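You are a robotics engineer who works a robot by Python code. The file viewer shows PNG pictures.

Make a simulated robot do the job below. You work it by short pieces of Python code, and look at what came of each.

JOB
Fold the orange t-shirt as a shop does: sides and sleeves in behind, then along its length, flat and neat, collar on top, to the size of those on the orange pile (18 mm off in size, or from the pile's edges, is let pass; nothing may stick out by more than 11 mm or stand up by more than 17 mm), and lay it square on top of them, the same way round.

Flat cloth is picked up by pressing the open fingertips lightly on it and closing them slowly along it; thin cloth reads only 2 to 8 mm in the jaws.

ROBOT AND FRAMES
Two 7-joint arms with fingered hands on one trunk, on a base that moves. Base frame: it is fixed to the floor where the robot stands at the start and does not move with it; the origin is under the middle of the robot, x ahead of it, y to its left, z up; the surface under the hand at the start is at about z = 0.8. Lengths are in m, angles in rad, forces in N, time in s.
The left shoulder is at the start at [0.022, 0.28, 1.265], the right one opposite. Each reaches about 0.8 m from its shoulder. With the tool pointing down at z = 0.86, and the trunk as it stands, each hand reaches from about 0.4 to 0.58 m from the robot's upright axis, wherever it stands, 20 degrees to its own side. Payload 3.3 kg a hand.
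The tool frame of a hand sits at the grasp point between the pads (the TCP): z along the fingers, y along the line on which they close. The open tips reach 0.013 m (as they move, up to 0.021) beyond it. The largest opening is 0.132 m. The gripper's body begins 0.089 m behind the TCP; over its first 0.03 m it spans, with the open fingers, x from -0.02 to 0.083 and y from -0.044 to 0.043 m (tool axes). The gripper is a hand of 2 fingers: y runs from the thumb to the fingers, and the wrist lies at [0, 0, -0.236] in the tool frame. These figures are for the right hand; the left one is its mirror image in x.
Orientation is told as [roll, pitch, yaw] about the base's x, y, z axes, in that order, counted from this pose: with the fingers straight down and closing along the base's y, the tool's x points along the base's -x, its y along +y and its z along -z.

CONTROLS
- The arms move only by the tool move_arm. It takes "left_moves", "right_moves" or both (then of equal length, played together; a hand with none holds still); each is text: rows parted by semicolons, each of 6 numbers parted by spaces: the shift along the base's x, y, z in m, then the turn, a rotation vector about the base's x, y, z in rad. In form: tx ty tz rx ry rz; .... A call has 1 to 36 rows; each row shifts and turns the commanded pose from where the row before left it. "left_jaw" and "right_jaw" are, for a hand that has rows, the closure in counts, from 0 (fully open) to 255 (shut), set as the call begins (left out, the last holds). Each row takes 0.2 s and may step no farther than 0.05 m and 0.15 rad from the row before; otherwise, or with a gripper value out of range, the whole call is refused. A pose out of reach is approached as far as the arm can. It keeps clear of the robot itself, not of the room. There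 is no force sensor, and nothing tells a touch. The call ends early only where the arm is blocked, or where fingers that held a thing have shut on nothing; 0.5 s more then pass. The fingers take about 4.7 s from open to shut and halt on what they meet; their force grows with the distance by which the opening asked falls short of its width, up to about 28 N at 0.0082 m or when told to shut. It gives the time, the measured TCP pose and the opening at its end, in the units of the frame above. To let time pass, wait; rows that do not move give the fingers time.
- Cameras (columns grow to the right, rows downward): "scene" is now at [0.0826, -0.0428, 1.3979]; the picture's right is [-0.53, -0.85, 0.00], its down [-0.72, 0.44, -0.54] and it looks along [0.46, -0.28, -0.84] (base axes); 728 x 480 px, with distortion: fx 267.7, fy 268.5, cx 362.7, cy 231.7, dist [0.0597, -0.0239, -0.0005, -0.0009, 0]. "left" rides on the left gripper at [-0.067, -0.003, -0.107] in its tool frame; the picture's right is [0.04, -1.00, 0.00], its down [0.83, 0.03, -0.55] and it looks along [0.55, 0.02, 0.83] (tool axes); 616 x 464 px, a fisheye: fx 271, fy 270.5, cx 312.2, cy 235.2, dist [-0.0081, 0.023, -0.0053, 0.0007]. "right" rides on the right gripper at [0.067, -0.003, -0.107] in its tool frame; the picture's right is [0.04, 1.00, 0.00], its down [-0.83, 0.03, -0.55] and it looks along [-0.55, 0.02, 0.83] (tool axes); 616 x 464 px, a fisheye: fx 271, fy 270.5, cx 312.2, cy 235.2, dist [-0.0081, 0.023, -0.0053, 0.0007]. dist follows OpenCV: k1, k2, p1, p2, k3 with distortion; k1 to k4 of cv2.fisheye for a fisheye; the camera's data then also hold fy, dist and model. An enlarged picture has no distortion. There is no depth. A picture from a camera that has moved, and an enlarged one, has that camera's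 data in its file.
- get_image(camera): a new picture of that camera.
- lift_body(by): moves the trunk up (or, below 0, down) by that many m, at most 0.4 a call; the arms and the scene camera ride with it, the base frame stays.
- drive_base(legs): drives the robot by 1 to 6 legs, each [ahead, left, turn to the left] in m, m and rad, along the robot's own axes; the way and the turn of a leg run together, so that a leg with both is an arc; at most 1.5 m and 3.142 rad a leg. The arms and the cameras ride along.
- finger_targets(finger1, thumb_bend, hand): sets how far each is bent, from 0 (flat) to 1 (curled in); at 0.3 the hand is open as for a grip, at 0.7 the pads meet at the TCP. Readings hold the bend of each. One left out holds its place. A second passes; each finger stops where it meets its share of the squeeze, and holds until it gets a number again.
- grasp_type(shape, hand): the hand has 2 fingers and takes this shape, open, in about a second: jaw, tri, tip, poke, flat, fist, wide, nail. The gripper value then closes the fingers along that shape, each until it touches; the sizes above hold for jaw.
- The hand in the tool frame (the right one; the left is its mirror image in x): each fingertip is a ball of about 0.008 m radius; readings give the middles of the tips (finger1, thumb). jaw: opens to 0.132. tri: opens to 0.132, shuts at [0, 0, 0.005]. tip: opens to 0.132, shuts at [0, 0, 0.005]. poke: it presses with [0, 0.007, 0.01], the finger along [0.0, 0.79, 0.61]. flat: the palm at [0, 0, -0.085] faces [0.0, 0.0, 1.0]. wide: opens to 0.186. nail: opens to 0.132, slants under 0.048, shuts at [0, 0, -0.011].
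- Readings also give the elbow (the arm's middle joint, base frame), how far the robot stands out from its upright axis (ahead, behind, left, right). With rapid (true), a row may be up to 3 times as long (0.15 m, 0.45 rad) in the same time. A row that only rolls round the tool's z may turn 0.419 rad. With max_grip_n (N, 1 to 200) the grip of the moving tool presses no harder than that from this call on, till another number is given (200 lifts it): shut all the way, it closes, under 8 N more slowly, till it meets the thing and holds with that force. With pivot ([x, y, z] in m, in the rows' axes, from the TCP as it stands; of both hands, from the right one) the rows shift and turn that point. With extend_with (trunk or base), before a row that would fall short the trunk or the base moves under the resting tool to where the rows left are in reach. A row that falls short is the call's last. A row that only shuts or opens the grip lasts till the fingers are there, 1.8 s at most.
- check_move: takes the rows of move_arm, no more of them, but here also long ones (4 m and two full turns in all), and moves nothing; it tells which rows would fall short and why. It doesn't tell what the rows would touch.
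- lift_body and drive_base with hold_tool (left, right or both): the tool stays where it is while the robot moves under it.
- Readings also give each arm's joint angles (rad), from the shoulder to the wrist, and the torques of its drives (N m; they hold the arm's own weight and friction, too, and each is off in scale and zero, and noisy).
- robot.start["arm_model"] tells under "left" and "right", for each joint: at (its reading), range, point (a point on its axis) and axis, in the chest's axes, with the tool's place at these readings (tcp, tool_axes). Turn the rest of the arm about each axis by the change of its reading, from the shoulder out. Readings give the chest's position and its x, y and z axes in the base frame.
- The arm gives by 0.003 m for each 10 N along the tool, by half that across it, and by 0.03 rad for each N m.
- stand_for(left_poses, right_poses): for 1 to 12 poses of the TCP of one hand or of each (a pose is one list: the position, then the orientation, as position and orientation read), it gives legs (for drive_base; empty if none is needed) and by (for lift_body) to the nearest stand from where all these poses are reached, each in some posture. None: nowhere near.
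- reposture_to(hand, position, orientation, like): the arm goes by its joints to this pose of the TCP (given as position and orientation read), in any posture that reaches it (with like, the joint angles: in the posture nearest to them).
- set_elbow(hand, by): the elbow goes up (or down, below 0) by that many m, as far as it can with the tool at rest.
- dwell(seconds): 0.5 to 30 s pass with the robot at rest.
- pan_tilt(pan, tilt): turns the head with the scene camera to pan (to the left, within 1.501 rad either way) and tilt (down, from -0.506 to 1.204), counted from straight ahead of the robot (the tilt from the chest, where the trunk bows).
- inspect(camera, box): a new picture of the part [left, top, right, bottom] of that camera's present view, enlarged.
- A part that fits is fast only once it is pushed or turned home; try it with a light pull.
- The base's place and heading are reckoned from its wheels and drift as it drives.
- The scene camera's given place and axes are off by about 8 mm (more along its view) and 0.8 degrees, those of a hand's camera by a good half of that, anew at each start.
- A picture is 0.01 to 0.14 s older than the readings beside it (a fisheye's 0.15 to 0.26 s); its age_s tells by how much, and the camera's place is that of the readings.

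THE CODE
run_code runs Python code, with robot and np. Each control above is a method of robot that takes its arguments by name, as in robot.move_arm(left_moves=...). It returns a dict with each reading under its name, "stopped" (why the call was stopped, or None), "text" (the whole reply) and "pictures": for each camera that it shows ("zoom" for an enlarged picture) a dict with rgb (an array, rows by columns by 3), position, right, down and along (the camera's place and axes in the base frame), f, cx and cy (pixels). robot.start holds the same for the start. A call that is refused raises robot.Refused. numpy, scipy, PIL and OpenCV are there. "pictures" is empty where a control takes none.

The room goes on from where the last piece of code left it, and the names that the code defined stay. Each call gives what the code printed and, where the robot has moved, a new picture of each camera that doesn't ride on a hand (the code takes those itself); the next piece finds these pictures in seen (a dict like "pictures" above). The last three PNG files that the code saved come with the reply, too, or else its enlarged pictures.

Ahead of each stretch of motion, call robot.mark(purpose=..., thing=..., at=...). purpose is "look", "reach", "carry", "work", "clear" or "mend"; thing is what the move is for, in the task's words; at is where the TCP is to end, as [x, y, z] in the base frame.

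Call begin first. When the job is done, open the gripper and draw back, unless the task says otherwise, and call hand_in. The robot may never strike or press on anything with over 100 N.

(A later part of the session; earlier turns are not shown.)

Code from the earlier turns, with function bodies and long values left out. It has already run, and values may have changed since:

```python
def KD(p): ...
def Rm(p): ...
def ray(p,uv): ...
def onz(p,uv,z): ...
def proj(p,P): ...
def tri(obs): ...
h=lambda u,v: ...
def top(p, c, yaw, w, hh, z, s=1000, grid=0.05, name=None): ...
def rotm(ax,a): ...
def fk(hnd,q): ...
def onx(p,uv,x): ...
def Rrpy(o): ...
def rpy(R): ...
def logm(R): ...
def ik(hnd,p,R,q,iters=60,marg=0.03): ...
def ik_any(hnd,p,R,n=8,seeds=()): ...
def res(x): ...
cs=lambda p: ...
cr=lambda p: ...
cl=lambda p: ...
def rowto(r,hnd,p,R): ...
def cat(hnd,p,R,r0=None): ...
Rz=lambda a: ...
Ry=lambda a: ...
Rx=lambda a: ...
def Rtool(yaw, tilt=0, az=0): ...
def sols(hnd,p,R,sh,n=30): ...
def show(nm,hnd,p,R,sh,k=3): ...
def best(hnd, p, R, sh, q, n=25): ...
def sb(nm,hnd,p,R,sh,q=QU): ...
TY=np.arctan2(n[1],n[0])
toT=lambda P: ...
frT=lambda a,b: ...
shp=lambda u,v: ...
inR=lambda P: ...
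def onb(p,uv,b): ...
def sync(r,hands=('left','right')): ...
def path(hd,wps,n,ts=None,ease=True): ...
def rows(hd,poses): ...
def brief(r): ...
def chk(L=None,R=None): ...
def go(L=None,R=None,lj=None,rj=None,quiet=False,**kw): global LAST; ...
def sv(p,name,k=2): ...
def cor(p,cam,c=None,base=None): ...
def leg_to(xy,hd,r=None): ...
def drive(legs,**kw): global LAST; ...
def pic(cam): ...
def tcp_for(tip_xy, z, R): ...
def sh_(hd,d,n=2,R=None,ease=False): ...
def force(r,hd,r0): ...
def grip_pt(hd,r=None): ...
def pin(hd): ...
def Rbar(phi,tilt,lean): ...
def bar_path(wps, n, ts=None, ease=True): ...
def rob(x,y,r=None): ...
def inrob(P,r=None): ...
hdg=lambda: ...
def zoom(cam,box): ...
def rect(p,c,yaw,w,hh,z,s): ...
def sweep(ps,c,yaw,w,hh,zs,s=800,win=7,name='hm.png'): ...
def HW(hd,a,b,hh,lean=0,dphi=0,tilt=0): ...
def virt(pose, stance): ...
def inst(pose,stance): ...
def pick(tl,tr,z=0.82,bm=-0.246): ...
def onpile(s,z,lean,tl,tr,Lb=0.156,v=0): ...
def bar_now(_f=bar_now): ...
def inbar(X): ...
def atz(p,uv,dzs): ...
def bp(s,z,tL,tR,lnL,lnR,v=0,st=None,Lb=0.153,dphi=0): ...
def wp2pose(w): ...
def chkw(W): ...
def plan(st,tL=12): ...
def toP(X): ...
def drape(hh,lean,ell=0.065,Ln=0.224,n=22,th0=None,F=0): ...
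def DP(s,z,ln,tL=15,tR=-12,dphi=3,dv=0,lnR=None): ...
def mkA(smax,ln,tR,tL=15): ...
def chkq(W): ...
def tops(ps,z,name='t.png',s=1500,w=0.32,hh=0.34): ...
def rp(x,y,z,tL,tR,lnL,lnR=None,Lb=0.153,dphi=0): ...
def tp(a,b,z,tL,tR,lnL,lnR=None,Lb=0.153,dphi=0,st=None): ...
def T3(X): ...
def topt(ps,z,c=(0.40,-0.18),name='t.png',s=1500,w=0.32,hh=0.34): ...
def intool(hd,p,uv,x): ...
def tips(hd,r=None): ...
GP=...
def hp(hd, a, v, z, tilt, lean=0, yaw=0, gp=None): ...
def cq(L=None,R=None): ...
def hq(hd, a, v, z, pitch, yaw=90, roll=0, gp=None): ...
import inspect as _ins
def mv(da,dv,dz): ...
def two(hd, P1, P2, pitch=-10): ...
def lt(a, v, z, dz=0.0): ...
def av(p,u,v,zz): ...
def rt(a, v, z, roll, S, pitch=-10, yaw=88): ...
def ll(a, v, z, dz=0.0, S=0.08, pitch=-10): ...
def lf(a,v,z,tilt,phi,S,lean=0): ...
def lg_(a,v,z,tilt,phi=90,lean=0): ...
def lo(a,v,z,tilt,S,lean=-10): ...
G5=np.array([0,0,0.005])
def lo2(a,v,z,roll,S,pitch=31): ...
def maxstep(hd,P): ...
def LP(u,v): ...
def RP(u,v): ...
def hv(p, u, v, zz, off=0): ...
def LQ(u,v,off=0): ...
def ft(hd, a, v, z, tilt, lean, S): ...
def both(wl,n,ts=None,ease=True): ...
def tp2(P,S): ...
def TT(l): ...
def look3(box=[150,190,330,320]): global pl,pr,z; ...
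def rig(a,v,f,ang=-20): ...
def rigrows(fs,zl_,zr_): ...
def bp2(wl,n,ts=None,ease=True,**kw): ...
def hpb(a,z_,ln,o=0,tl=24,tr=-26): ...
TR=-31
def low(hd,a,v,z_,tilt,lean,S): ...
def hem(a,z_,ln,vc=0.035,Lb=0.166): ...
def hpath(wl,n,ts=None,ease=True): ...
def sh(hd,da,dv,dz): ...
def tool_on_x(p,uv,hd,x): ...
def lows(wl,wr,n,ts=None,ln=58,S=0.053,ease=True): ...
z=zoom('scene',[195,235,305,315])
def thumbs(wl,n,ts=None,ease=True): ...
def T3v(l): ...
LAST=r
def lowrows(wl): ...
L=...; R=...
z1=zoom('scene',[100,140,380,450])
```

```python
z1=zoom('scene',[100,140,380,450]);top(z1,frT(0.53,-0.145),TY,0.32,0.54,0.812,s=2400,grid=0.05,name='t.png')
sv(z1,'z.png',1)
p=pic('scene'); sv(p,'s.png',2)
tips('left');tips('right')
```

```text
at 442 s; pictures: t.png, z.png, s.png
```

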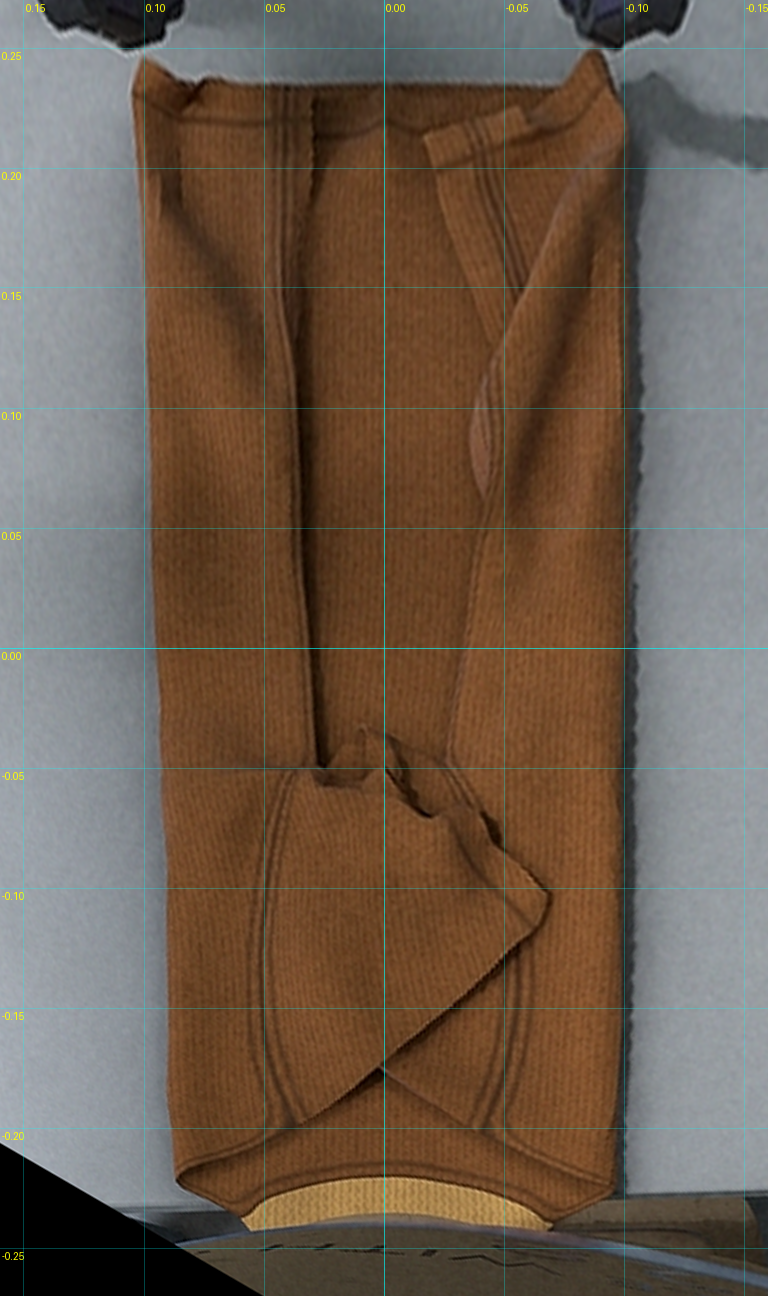

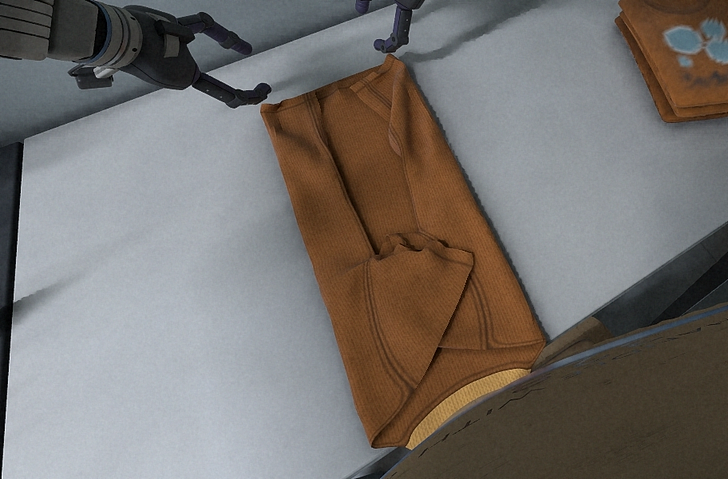

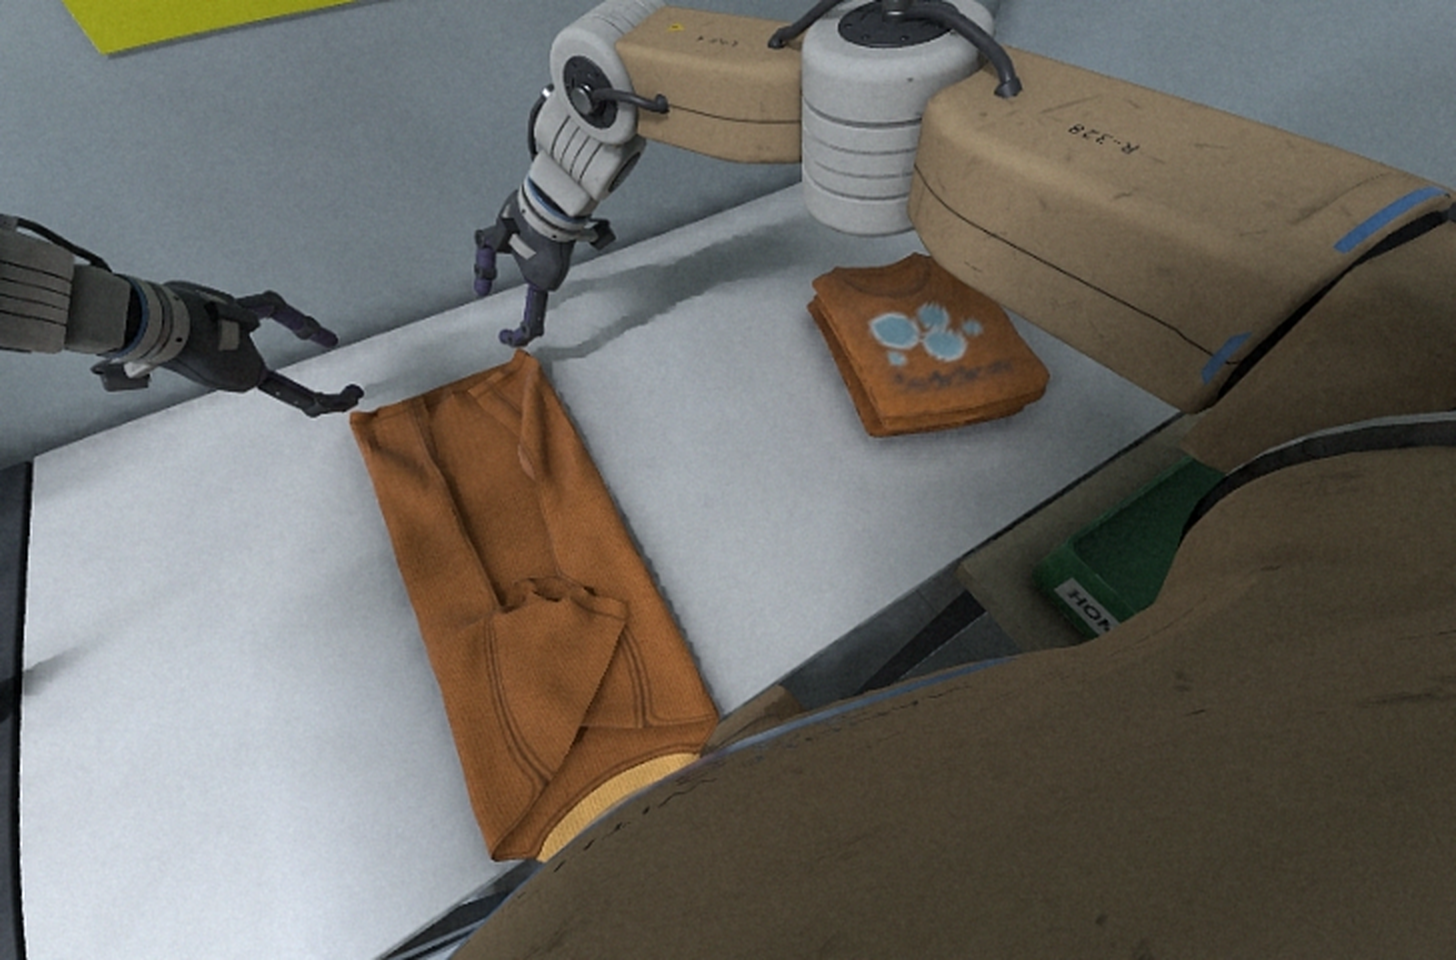

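```python
look3([180,160,300,260])
print(tips('left'),tips('right'))
print(LAST['text'])
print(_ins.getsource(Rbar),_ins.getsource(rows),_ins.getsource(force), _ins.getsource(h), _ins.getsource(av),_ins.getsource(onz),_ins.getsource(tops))
print(G5,GP,TR)
```

```text
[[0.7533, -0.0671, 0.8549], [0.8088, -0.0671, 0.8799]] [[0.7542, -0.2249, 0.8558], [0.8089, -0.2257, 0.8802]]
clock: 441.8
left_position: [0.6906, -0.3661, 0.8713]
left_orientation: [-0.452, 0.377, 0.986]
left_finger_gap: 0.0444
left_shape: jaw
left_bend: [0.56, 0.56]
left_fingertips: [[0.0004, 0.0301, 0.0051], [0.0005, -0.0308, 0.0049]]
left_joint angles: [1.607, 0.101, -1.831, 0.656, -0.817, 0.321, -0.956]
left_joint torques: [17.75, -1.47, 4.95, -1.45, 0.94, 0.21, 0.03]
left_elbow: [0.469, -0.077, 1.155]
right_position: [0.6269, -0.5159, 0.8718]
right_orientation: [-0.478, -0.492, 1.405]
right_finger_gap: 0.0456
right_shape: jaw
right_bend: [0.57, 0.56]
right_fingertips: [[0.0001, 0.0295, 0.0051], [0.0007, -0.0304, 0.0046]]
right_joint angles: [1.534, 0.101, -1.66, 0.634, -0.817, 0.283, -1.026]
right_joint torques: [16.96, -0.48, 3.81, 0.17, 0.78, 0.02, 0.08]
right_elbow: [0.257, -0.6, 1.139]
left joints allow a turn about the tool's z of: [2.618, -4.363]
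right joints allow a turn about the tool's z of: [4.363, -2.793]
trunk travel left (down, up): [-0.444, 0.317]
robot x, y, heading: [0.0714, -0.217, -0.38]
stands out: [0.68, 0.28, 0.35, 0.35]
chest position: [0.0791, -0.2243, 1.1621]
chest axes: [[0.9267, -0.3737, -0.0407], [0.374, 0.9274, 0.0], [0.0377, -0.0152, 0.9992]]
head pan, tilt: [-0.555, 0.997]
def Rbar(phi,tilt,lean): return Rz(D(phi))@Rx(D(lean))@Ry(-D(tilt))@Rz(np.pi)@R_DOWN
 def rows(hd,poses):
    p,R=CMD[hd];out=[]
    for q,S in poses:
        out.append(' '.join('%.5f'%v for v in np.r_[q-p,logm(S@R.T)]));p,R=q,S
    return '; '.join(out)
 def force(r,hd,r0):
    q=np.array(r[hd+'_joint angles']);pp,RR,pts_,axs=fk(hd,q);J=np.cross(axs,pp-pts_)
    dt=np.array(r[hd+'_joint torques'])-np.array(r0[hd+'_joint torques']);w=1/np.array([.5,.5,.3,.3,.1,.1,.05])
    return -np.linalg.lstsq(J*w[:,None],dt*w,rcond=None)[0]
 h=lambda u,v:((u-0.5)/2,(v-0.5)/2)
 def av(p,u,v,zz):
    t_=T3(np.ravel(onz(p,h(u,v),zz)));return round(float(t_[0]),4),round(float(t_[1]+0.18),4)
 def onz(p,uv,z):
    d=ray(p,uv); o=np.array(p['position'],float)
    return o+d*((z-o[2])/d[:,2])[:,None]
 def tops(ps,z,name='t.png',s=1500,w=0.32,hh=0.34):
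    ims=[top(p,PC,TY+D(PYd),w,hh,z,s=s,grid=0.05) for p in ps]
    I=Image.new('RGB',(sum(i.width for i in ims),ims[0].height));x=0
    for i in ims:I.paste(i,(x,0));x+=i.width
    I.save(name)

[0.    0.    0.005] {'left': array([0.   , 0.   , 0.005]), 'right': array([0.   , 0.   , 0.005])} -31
at 442 s; pictures: lr.png, z.png
```

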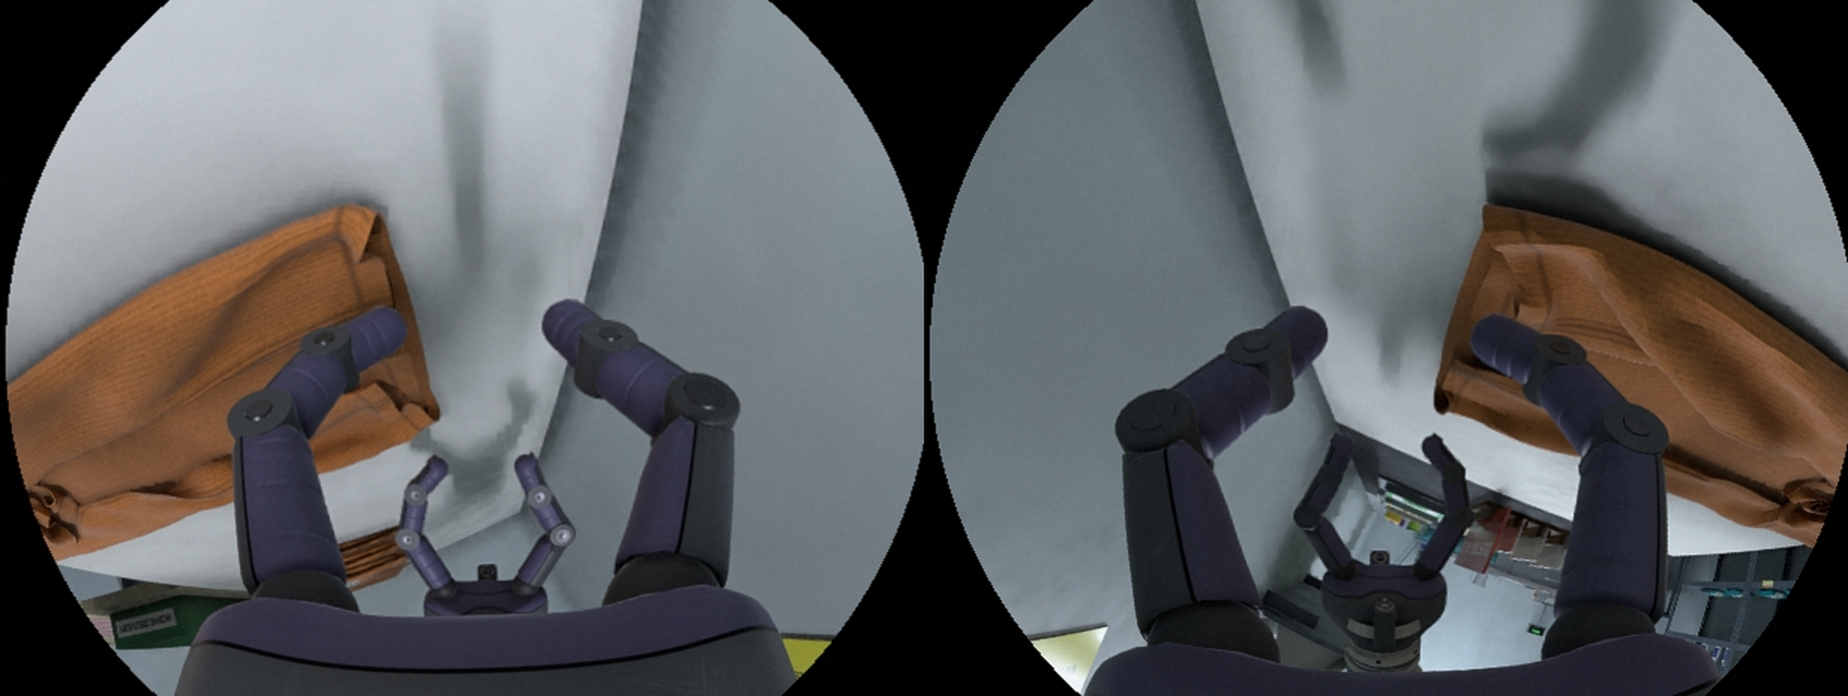

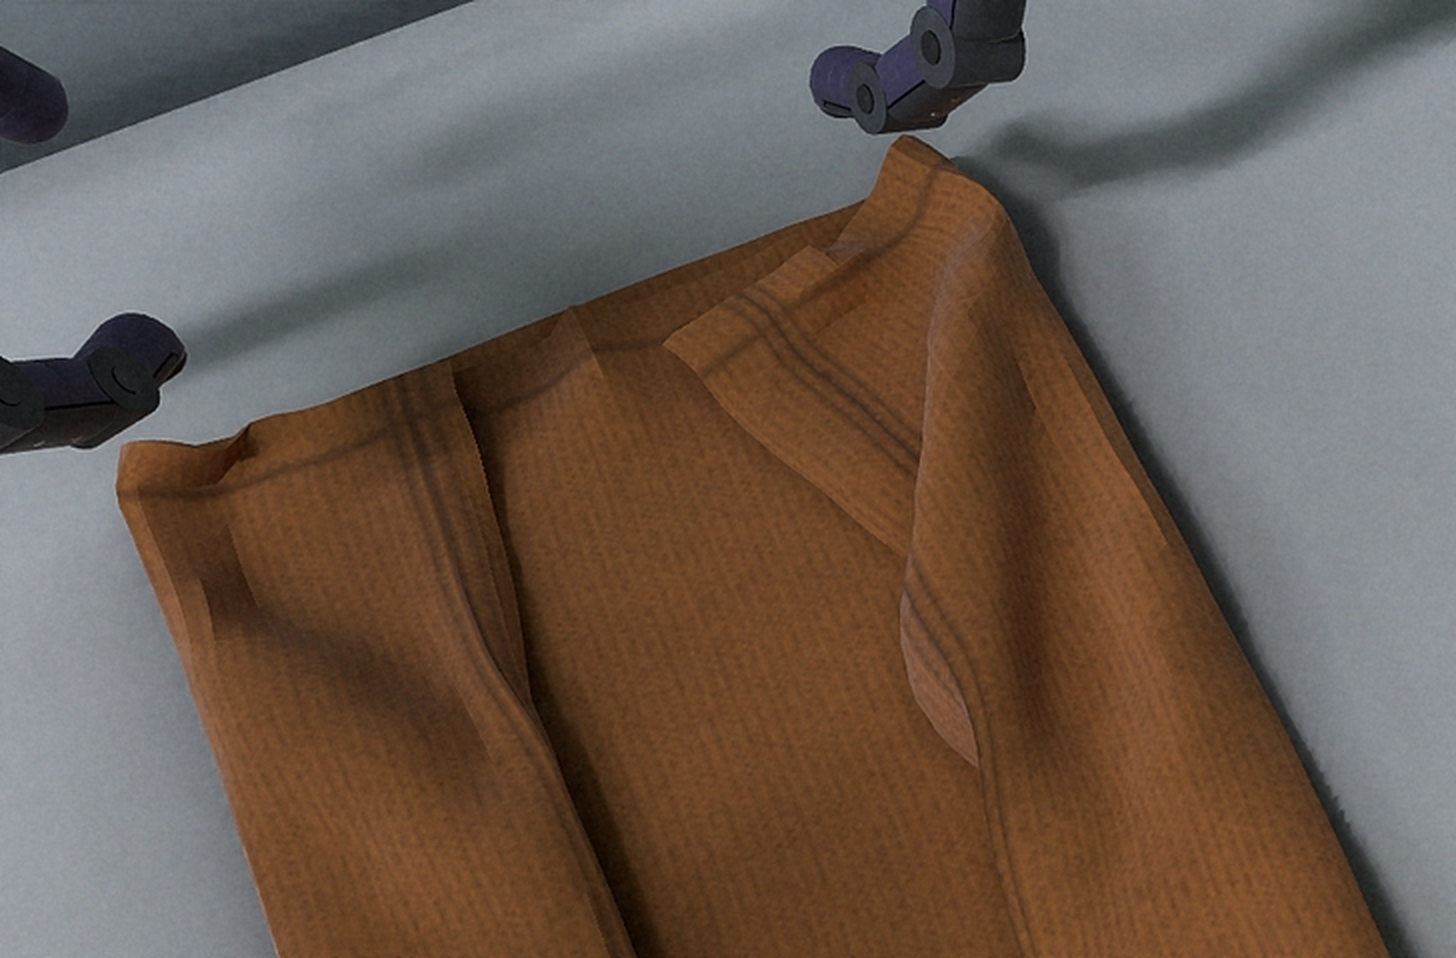

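```python
zl=zoom('left',[60,110,320,360]);sv(zl,'zl.png',2)
zr=zoom('right',[330,110,600,360]);sv(zr,'zr.png',2)
print(zl['rgb'].shape,zr['rgb'].shape)
```

```text
(616, 616, 3) (616, 616, 3)
at 442 s; pictures: zl.png, zr.png
```

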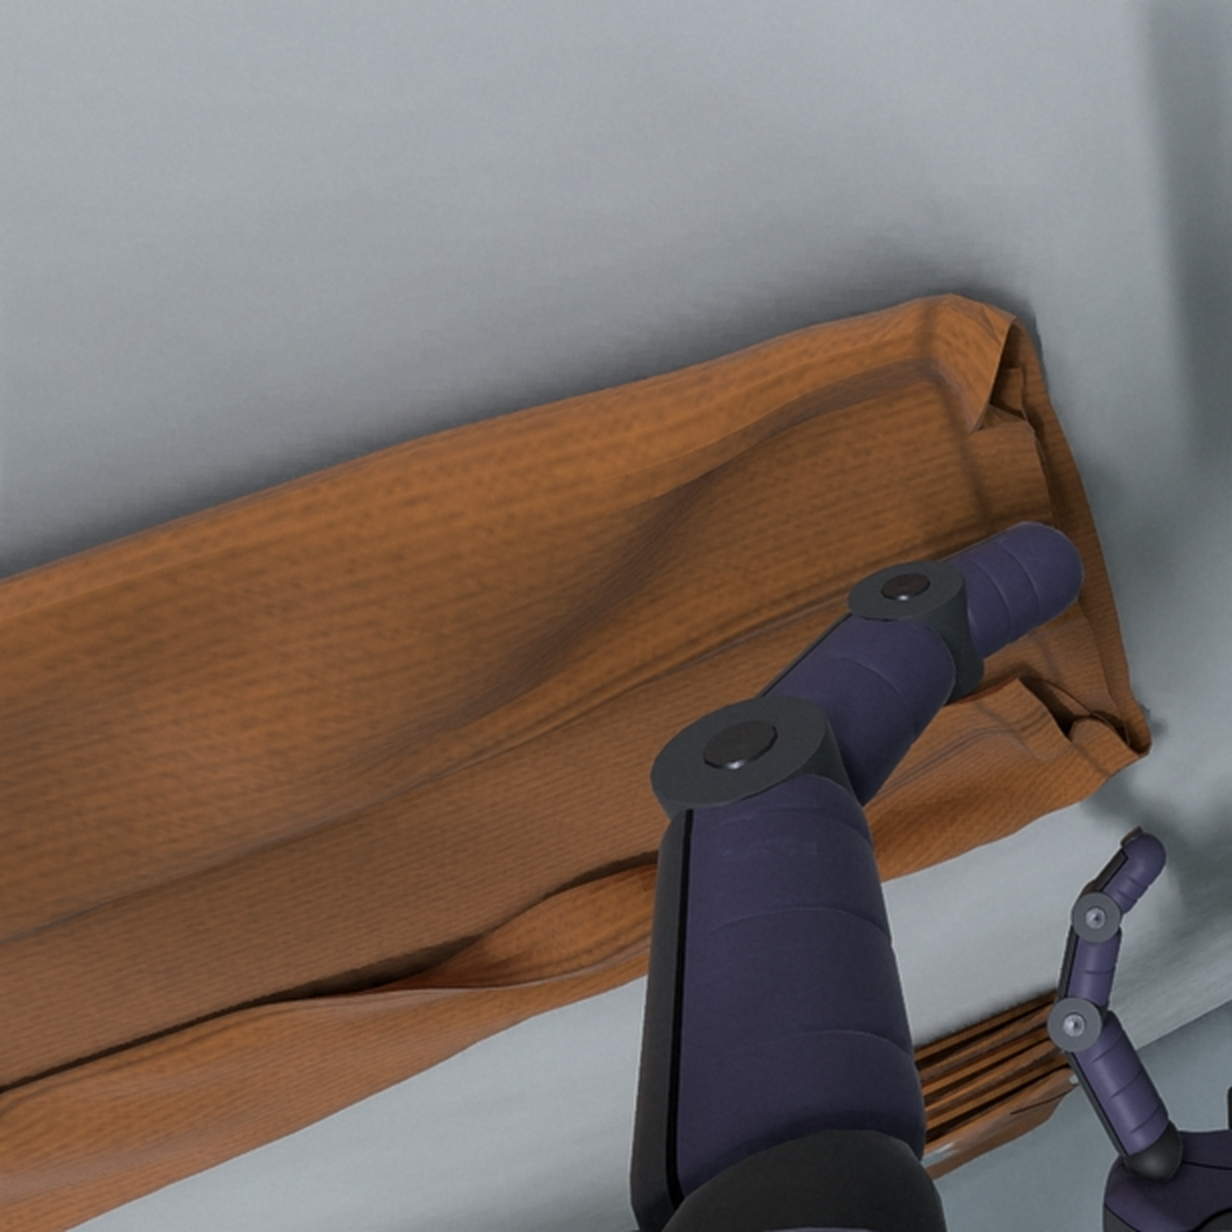

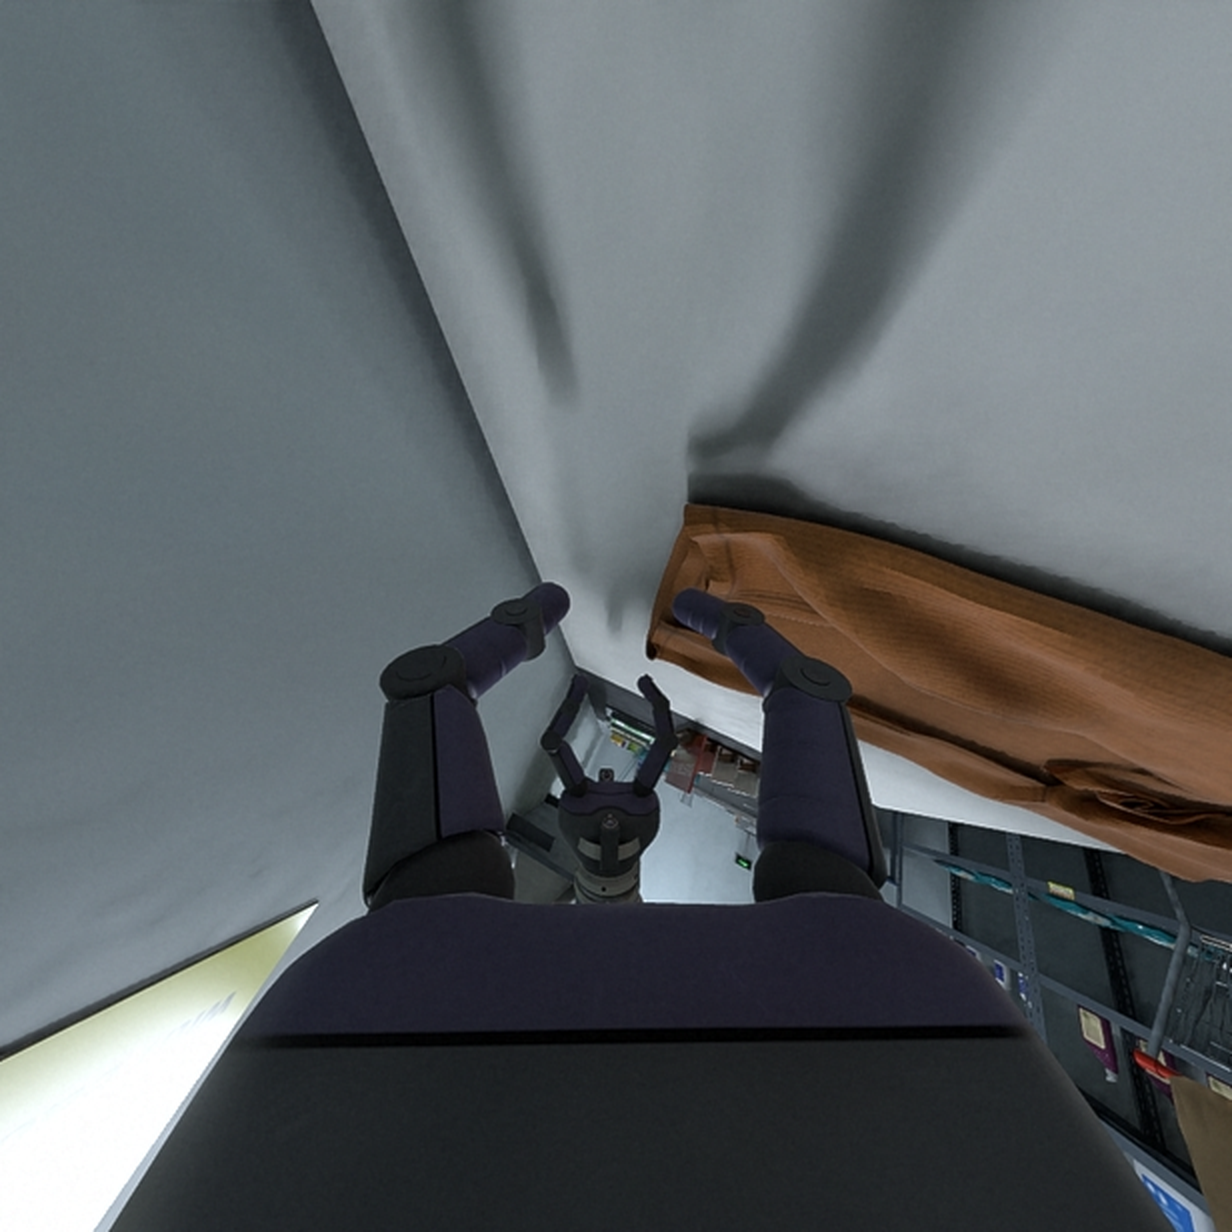

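```python
print('Lcorner',T3v([(z,h(125,443)),(zl,h(1015,318))]))
print('Rcorner',T3v([(z,h(905,137)),(zl,h(1145,755))]))
print('Rflapcorner',T3v([(z,h(663,343)),(zl,h(1020,678))]))
print('L buckle',T3v([(z,h(250,423)),(zl,h(1030,420))]))
print('R seam turn',T3v([(z,h(977,767)),(zl,h(400,985))]))
for nm,uv in dict(Lin_hem=(452,360),Lin2=(530,700),Lin3=(620,950),Rin=(910,560),Rin2=(985,780),Rin3=(1005,950),hemmid=(575,305)).items():
    print(nm,av(z,*uv,0.808),av(z,*uv,0.82))
```

```text
Lcorner (np.float64(0.7662), np.float64(0.1327), np.float64(0.8202), 0.0003)
Rcorner (np.float64(0.769), np.float64(-0.0529), np.float64(0.8206), 0.0001)
Rflapcorner (np.float64(0.7406), np.float64(0.0183), np.float64(0.8143), 0.0003)
L buckle (np.float64(0.7637), np.float64(0.1078), np.float64(0.8158), 0.0005)
R seam turn (np.float64(0.5759), np.float64(-0.0015), np.float64(0.8237), 0.0081)
Lin_hem (0.767, 0.0644) (0.754, 0.062)
Lin2 (0.6603, 0.073) (0.65, 0.0704)
Lin3 (0.5892, 0.0727) (0.5807, 0.07)
Rin (0.6547, -0.0115) (0.6445, -0.012)
Rin2 (0.5904, -0.0065) (0.5818, -0.0072)
Rin3 (0.5491, 0.0037) (0.5415, 0.0028)
hemmid (0.7694, 0.0343) (0.7564, 0.0326)
at 442 s; pictures: none, as the robot has not moved
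```

```python
def lo2(wl,n,ts=None,ease=True,ln=19,S=0.06):
    return path('left',[low('left',*w[0],24,ln,S) for w in wl],n,ts,ease),path('right',[low('right',*w[1],TR,ln,S) for w in wl],n,ts,ease)
L,R=lo2([((0.746,0.082,0.835),(0.727,0.0,0.838)),((0.746,0.082,0.8175),(0.727,0.0,0.8175))],7,[0.6,1])
print(cq(L,R))
robot.mark(purpose='mend',thing='side flaps of the orange t-shirt',at=[float(x) for x in R[-1][0]])
go(L,R,quiet=True);print(tips('left'),tips('right'))
L,R=lo2([((0.752,0.073,0.8175),(0.751,0.002,0.8175))],5)
print(cq(L,R))
look3([180,160,300,260])
```

```text
every row is in reach
[[0.7449, -0.0981, 0.8169], [0.8024, -0.0981, 0.837]] [[0.727, -0.1798, 0.8184], [0.7836, -0.1806, 0.838]]
every row is in reach
at 444 s; pictures: scene, lr.png, z.png
```

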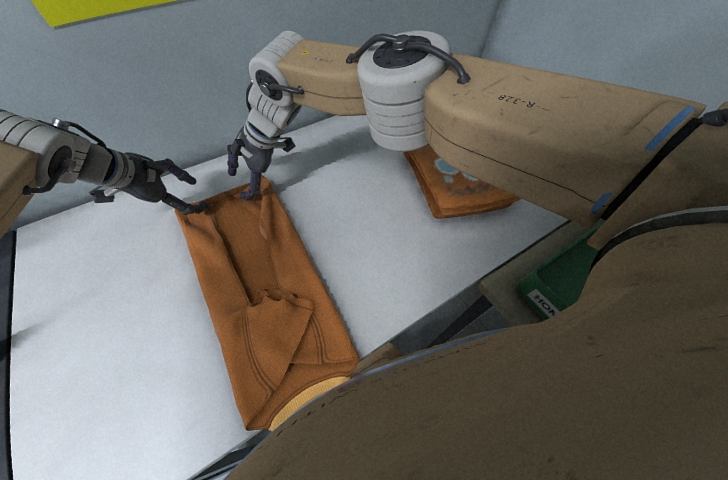

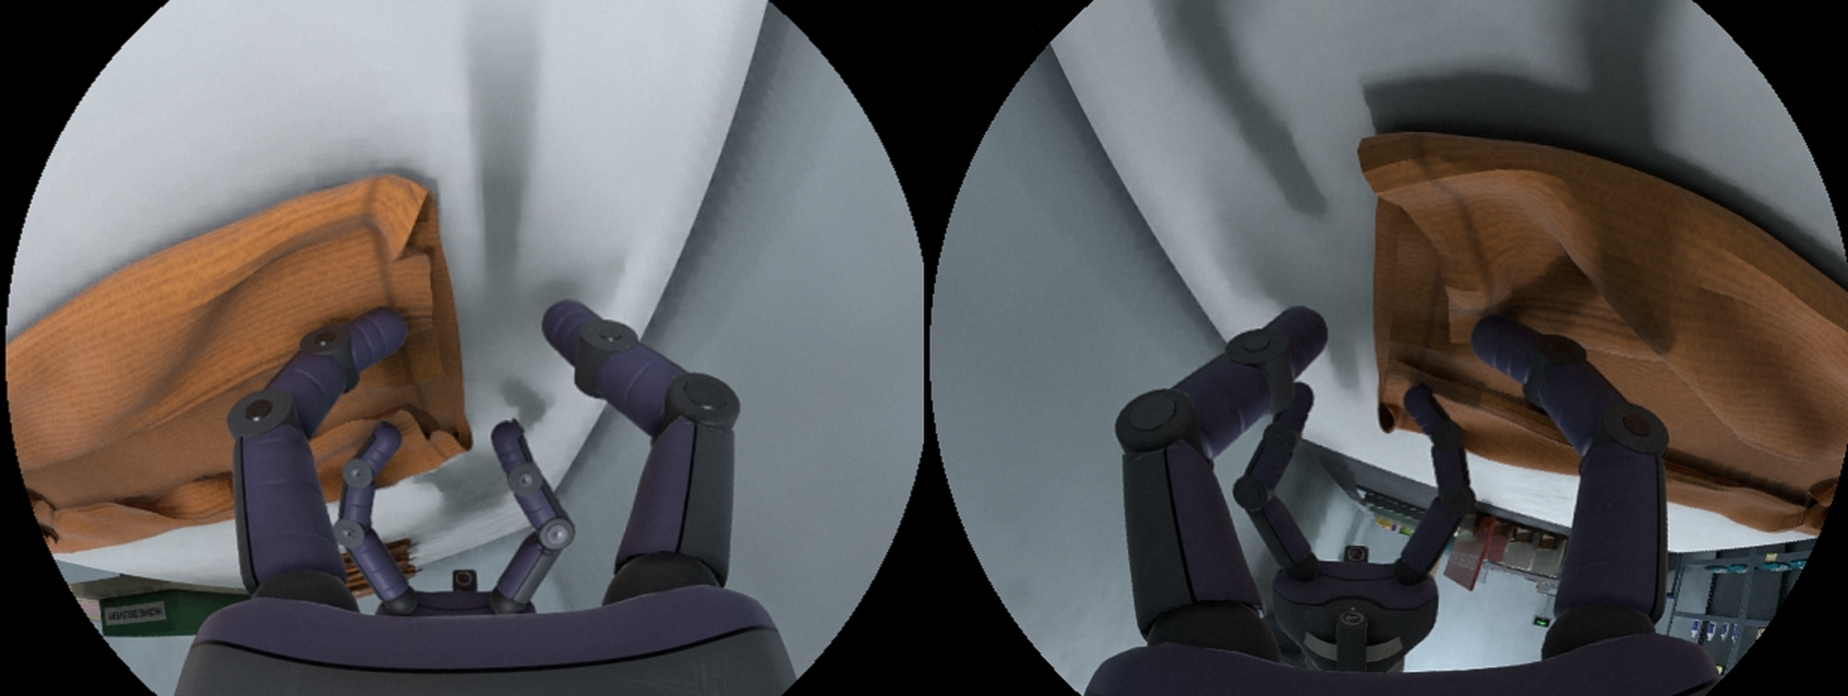

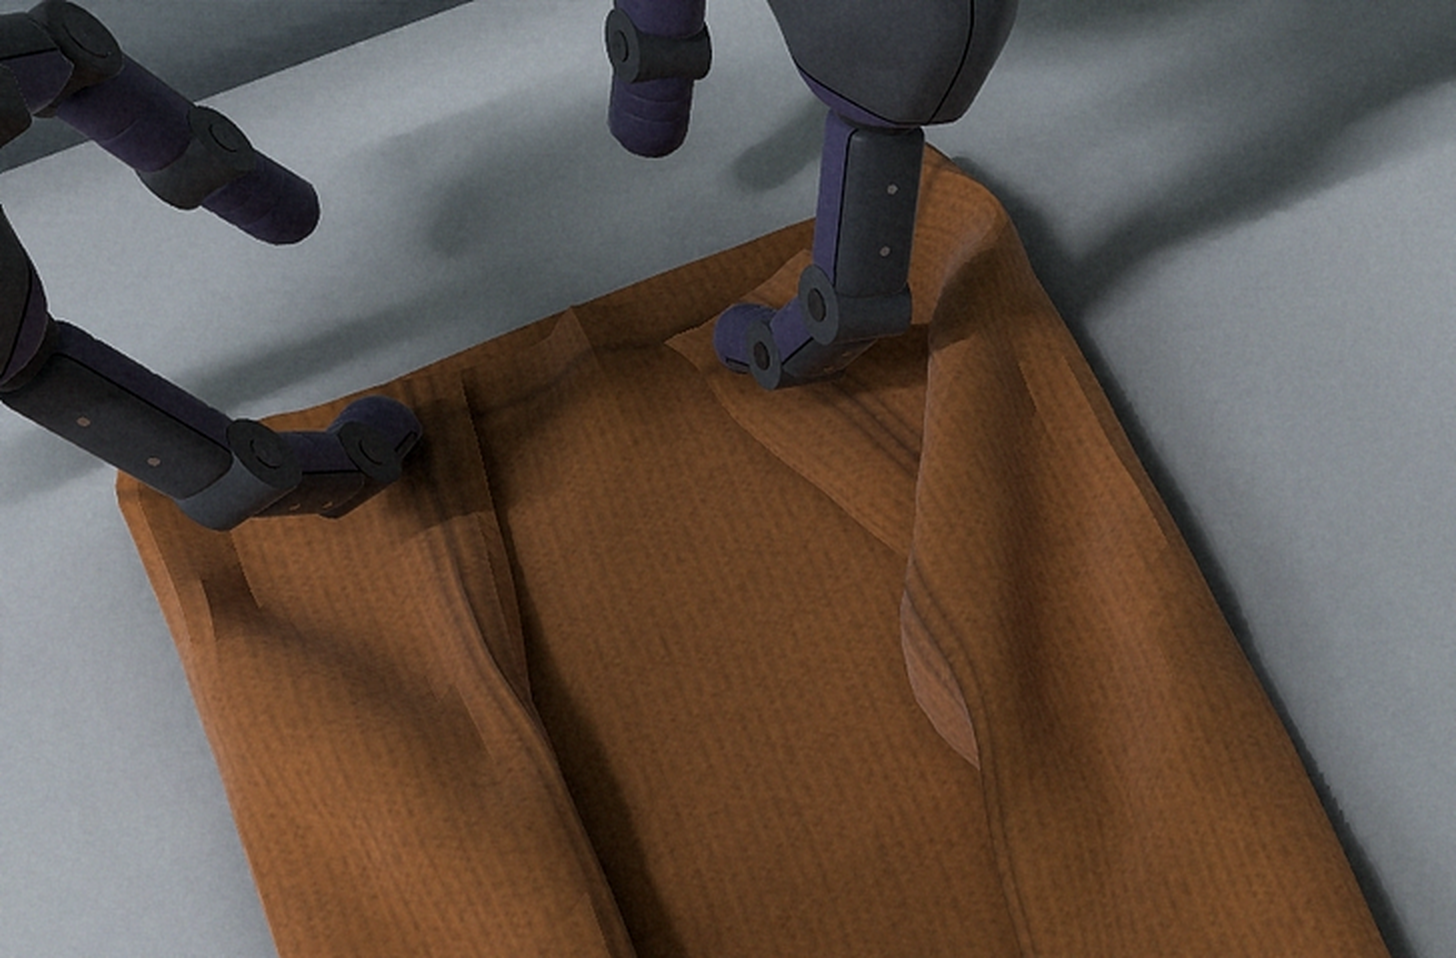

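```python
L,R=lo2([((0.747,0.080,0.8175),(0.731,0.0,0.816)),((0.752,0.073,0.8175),(0.751,0.002,0.816))],6,[0.25,1])
go(L,R,quiet=True);print(tips('left'),tips('right'))
look3([180,160,300,260])
```

```text
[[0.751, -0.1069, 0.8176], [0.8086, -0.1069, 0.8377]] [[0.7491, -0.1777, 0.8167], [0.8057, -0.1785, 0.8363]]
at 446 s; pictures: scene, lr.png, z.png
```

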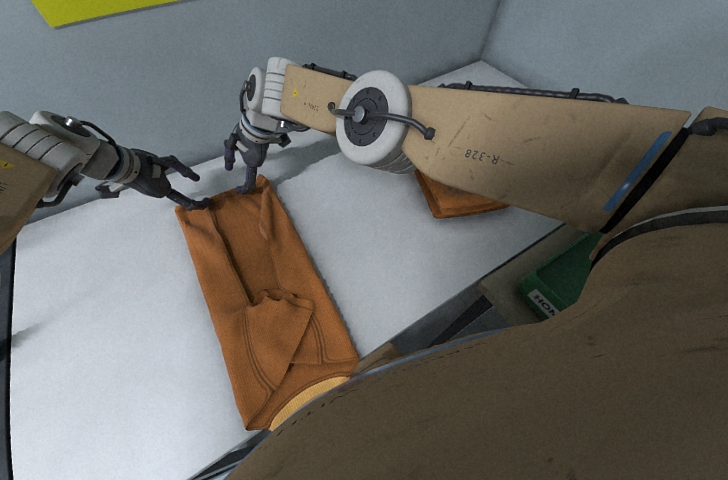

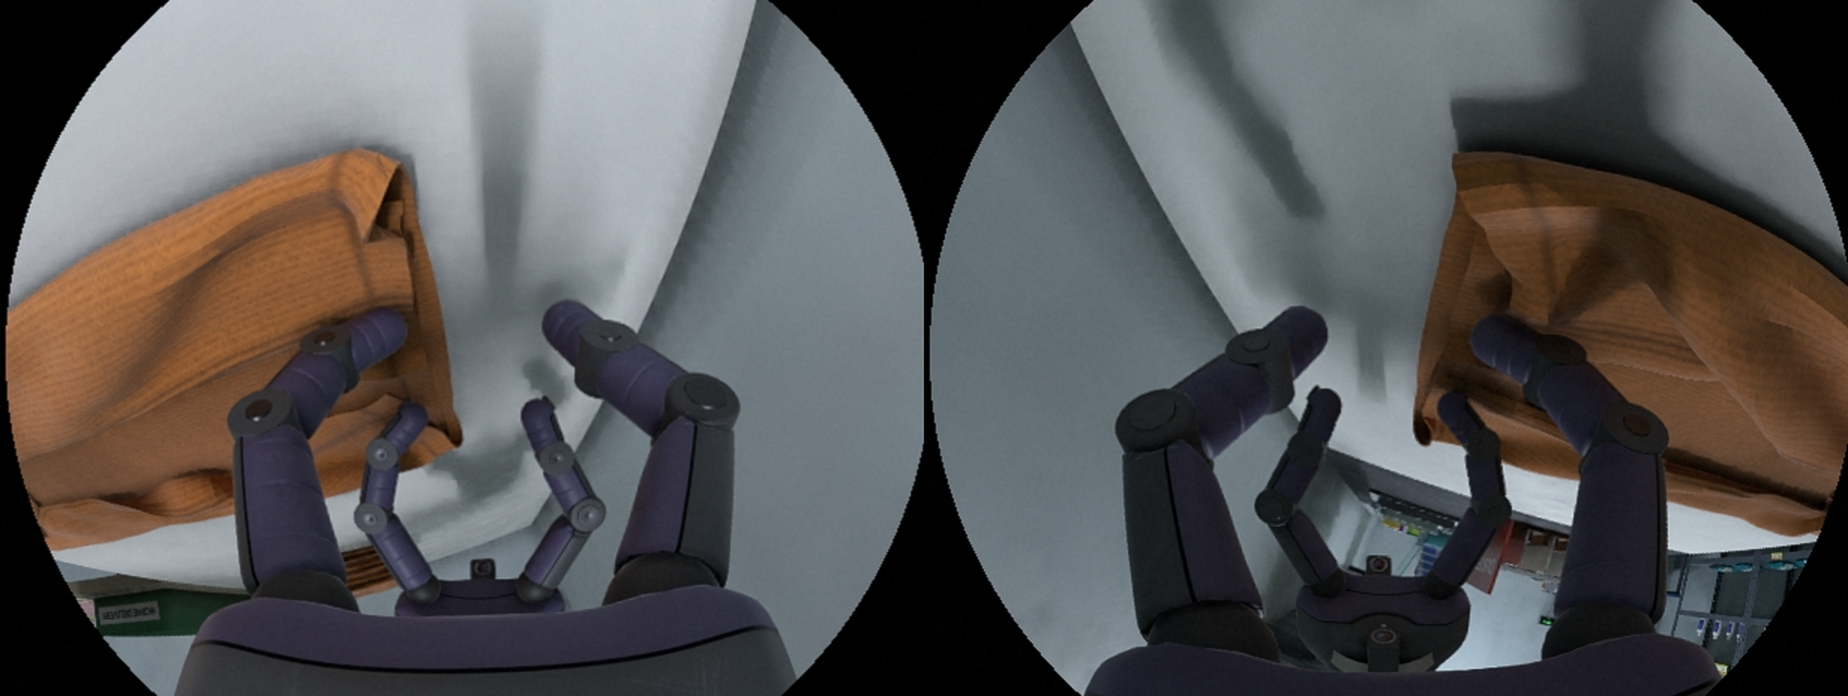

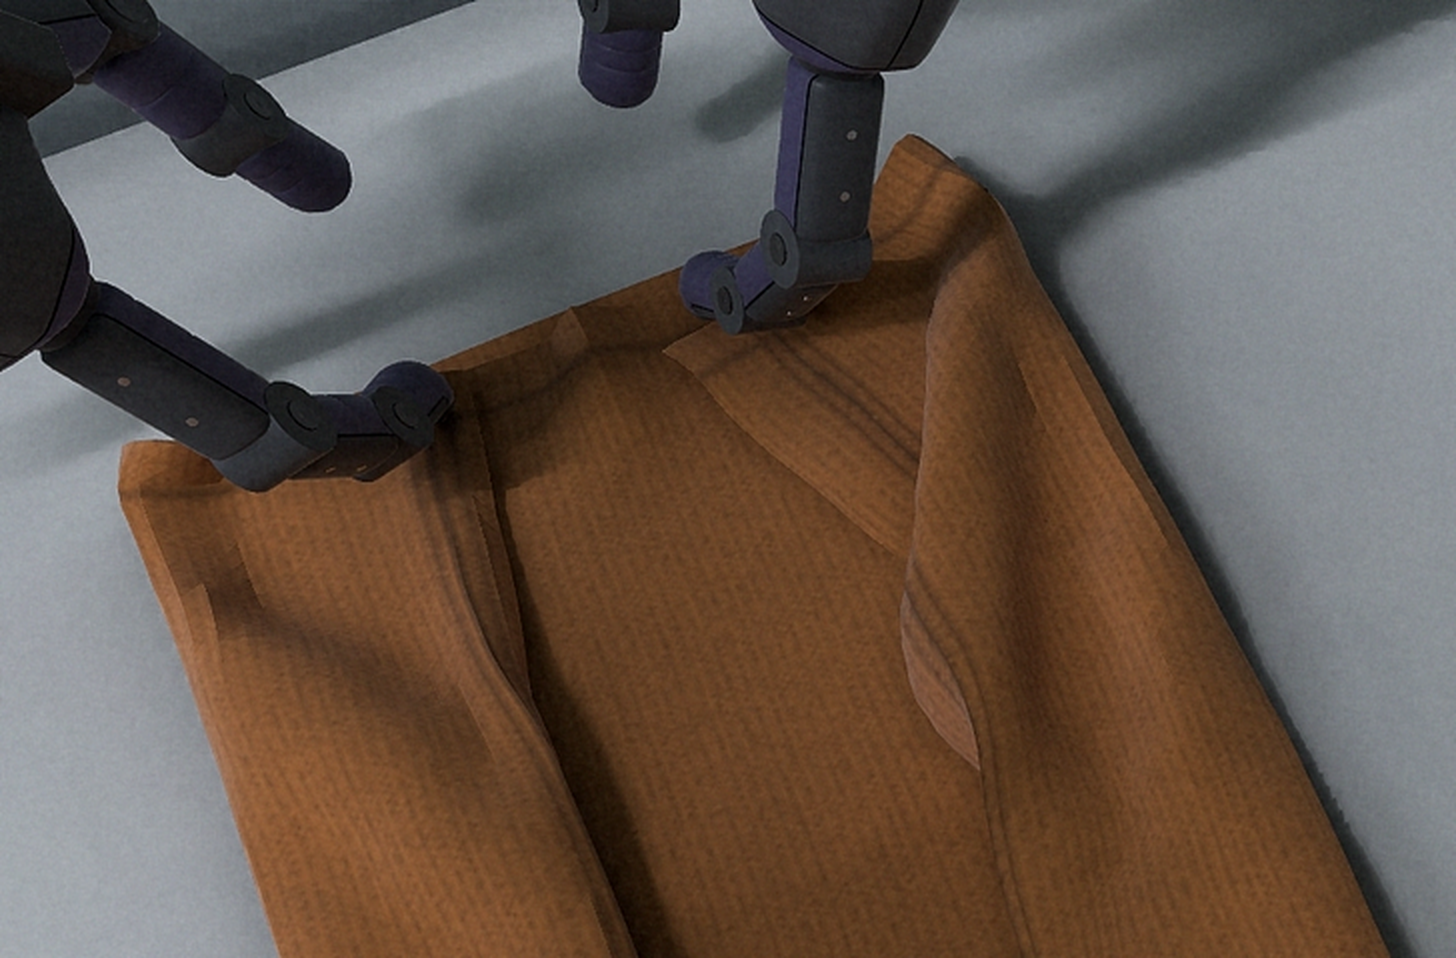

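```python
print(tips('left'),tips('right'))
r0=LAST
L,R=lo2([((0.749,0.076,0.823),(0.742,0.002,0.826)),((0.744,0.079,0.820),(0.726,0.0,0.824)),((0.744,0.079,0.8125),(0.725,0.0,0.813))],6,[0.3,0.65,1])
print(cq(L,R))
go(L,R,quiet=True);print(tips('left'),tips('right'),force(LAST,'left',r0),force(LAST,'right',r0))
L,R=lo2([((0.744,0.079,0.8125),(0.738,0.001,0.813))],4)
go(L,R,quiet=True);print(tips('left'),tips('right'),force(LAST,'left',r0),force(LAST,'right',r0))
look3([180,160,300,260])
```

```text
[[0.751, -0.1069, 0.8176], [0.8086, -0.1069, 0.8377]] [[0.7491, -0.1777, 0.8167], [0.8057, -0.1785, 0.8363]]
every row is in reach
[[0.7425, -0.1009, 0.8131], [0.8, -0.1009, 0.8332]] [[0.7245, -0.1799, 0.8144], [0.7811, -0.1807, 0.834]] [0.0962 1.1481 1.044 ] [ 1.1657 -0.8565 -0.9122]
[[0.7426, -0.1009, 0.8131], [0.8001, -0.1009, 0.8332]] [[0.7372, -0.1785, 0.8135], [0.7945, -0.1792, 0.8343]] [1.008  0.7334 0.1687] [ 0.2907 -0.7431  0.1549]
at 450 s; pictures: scene, lr.png, z.png
```

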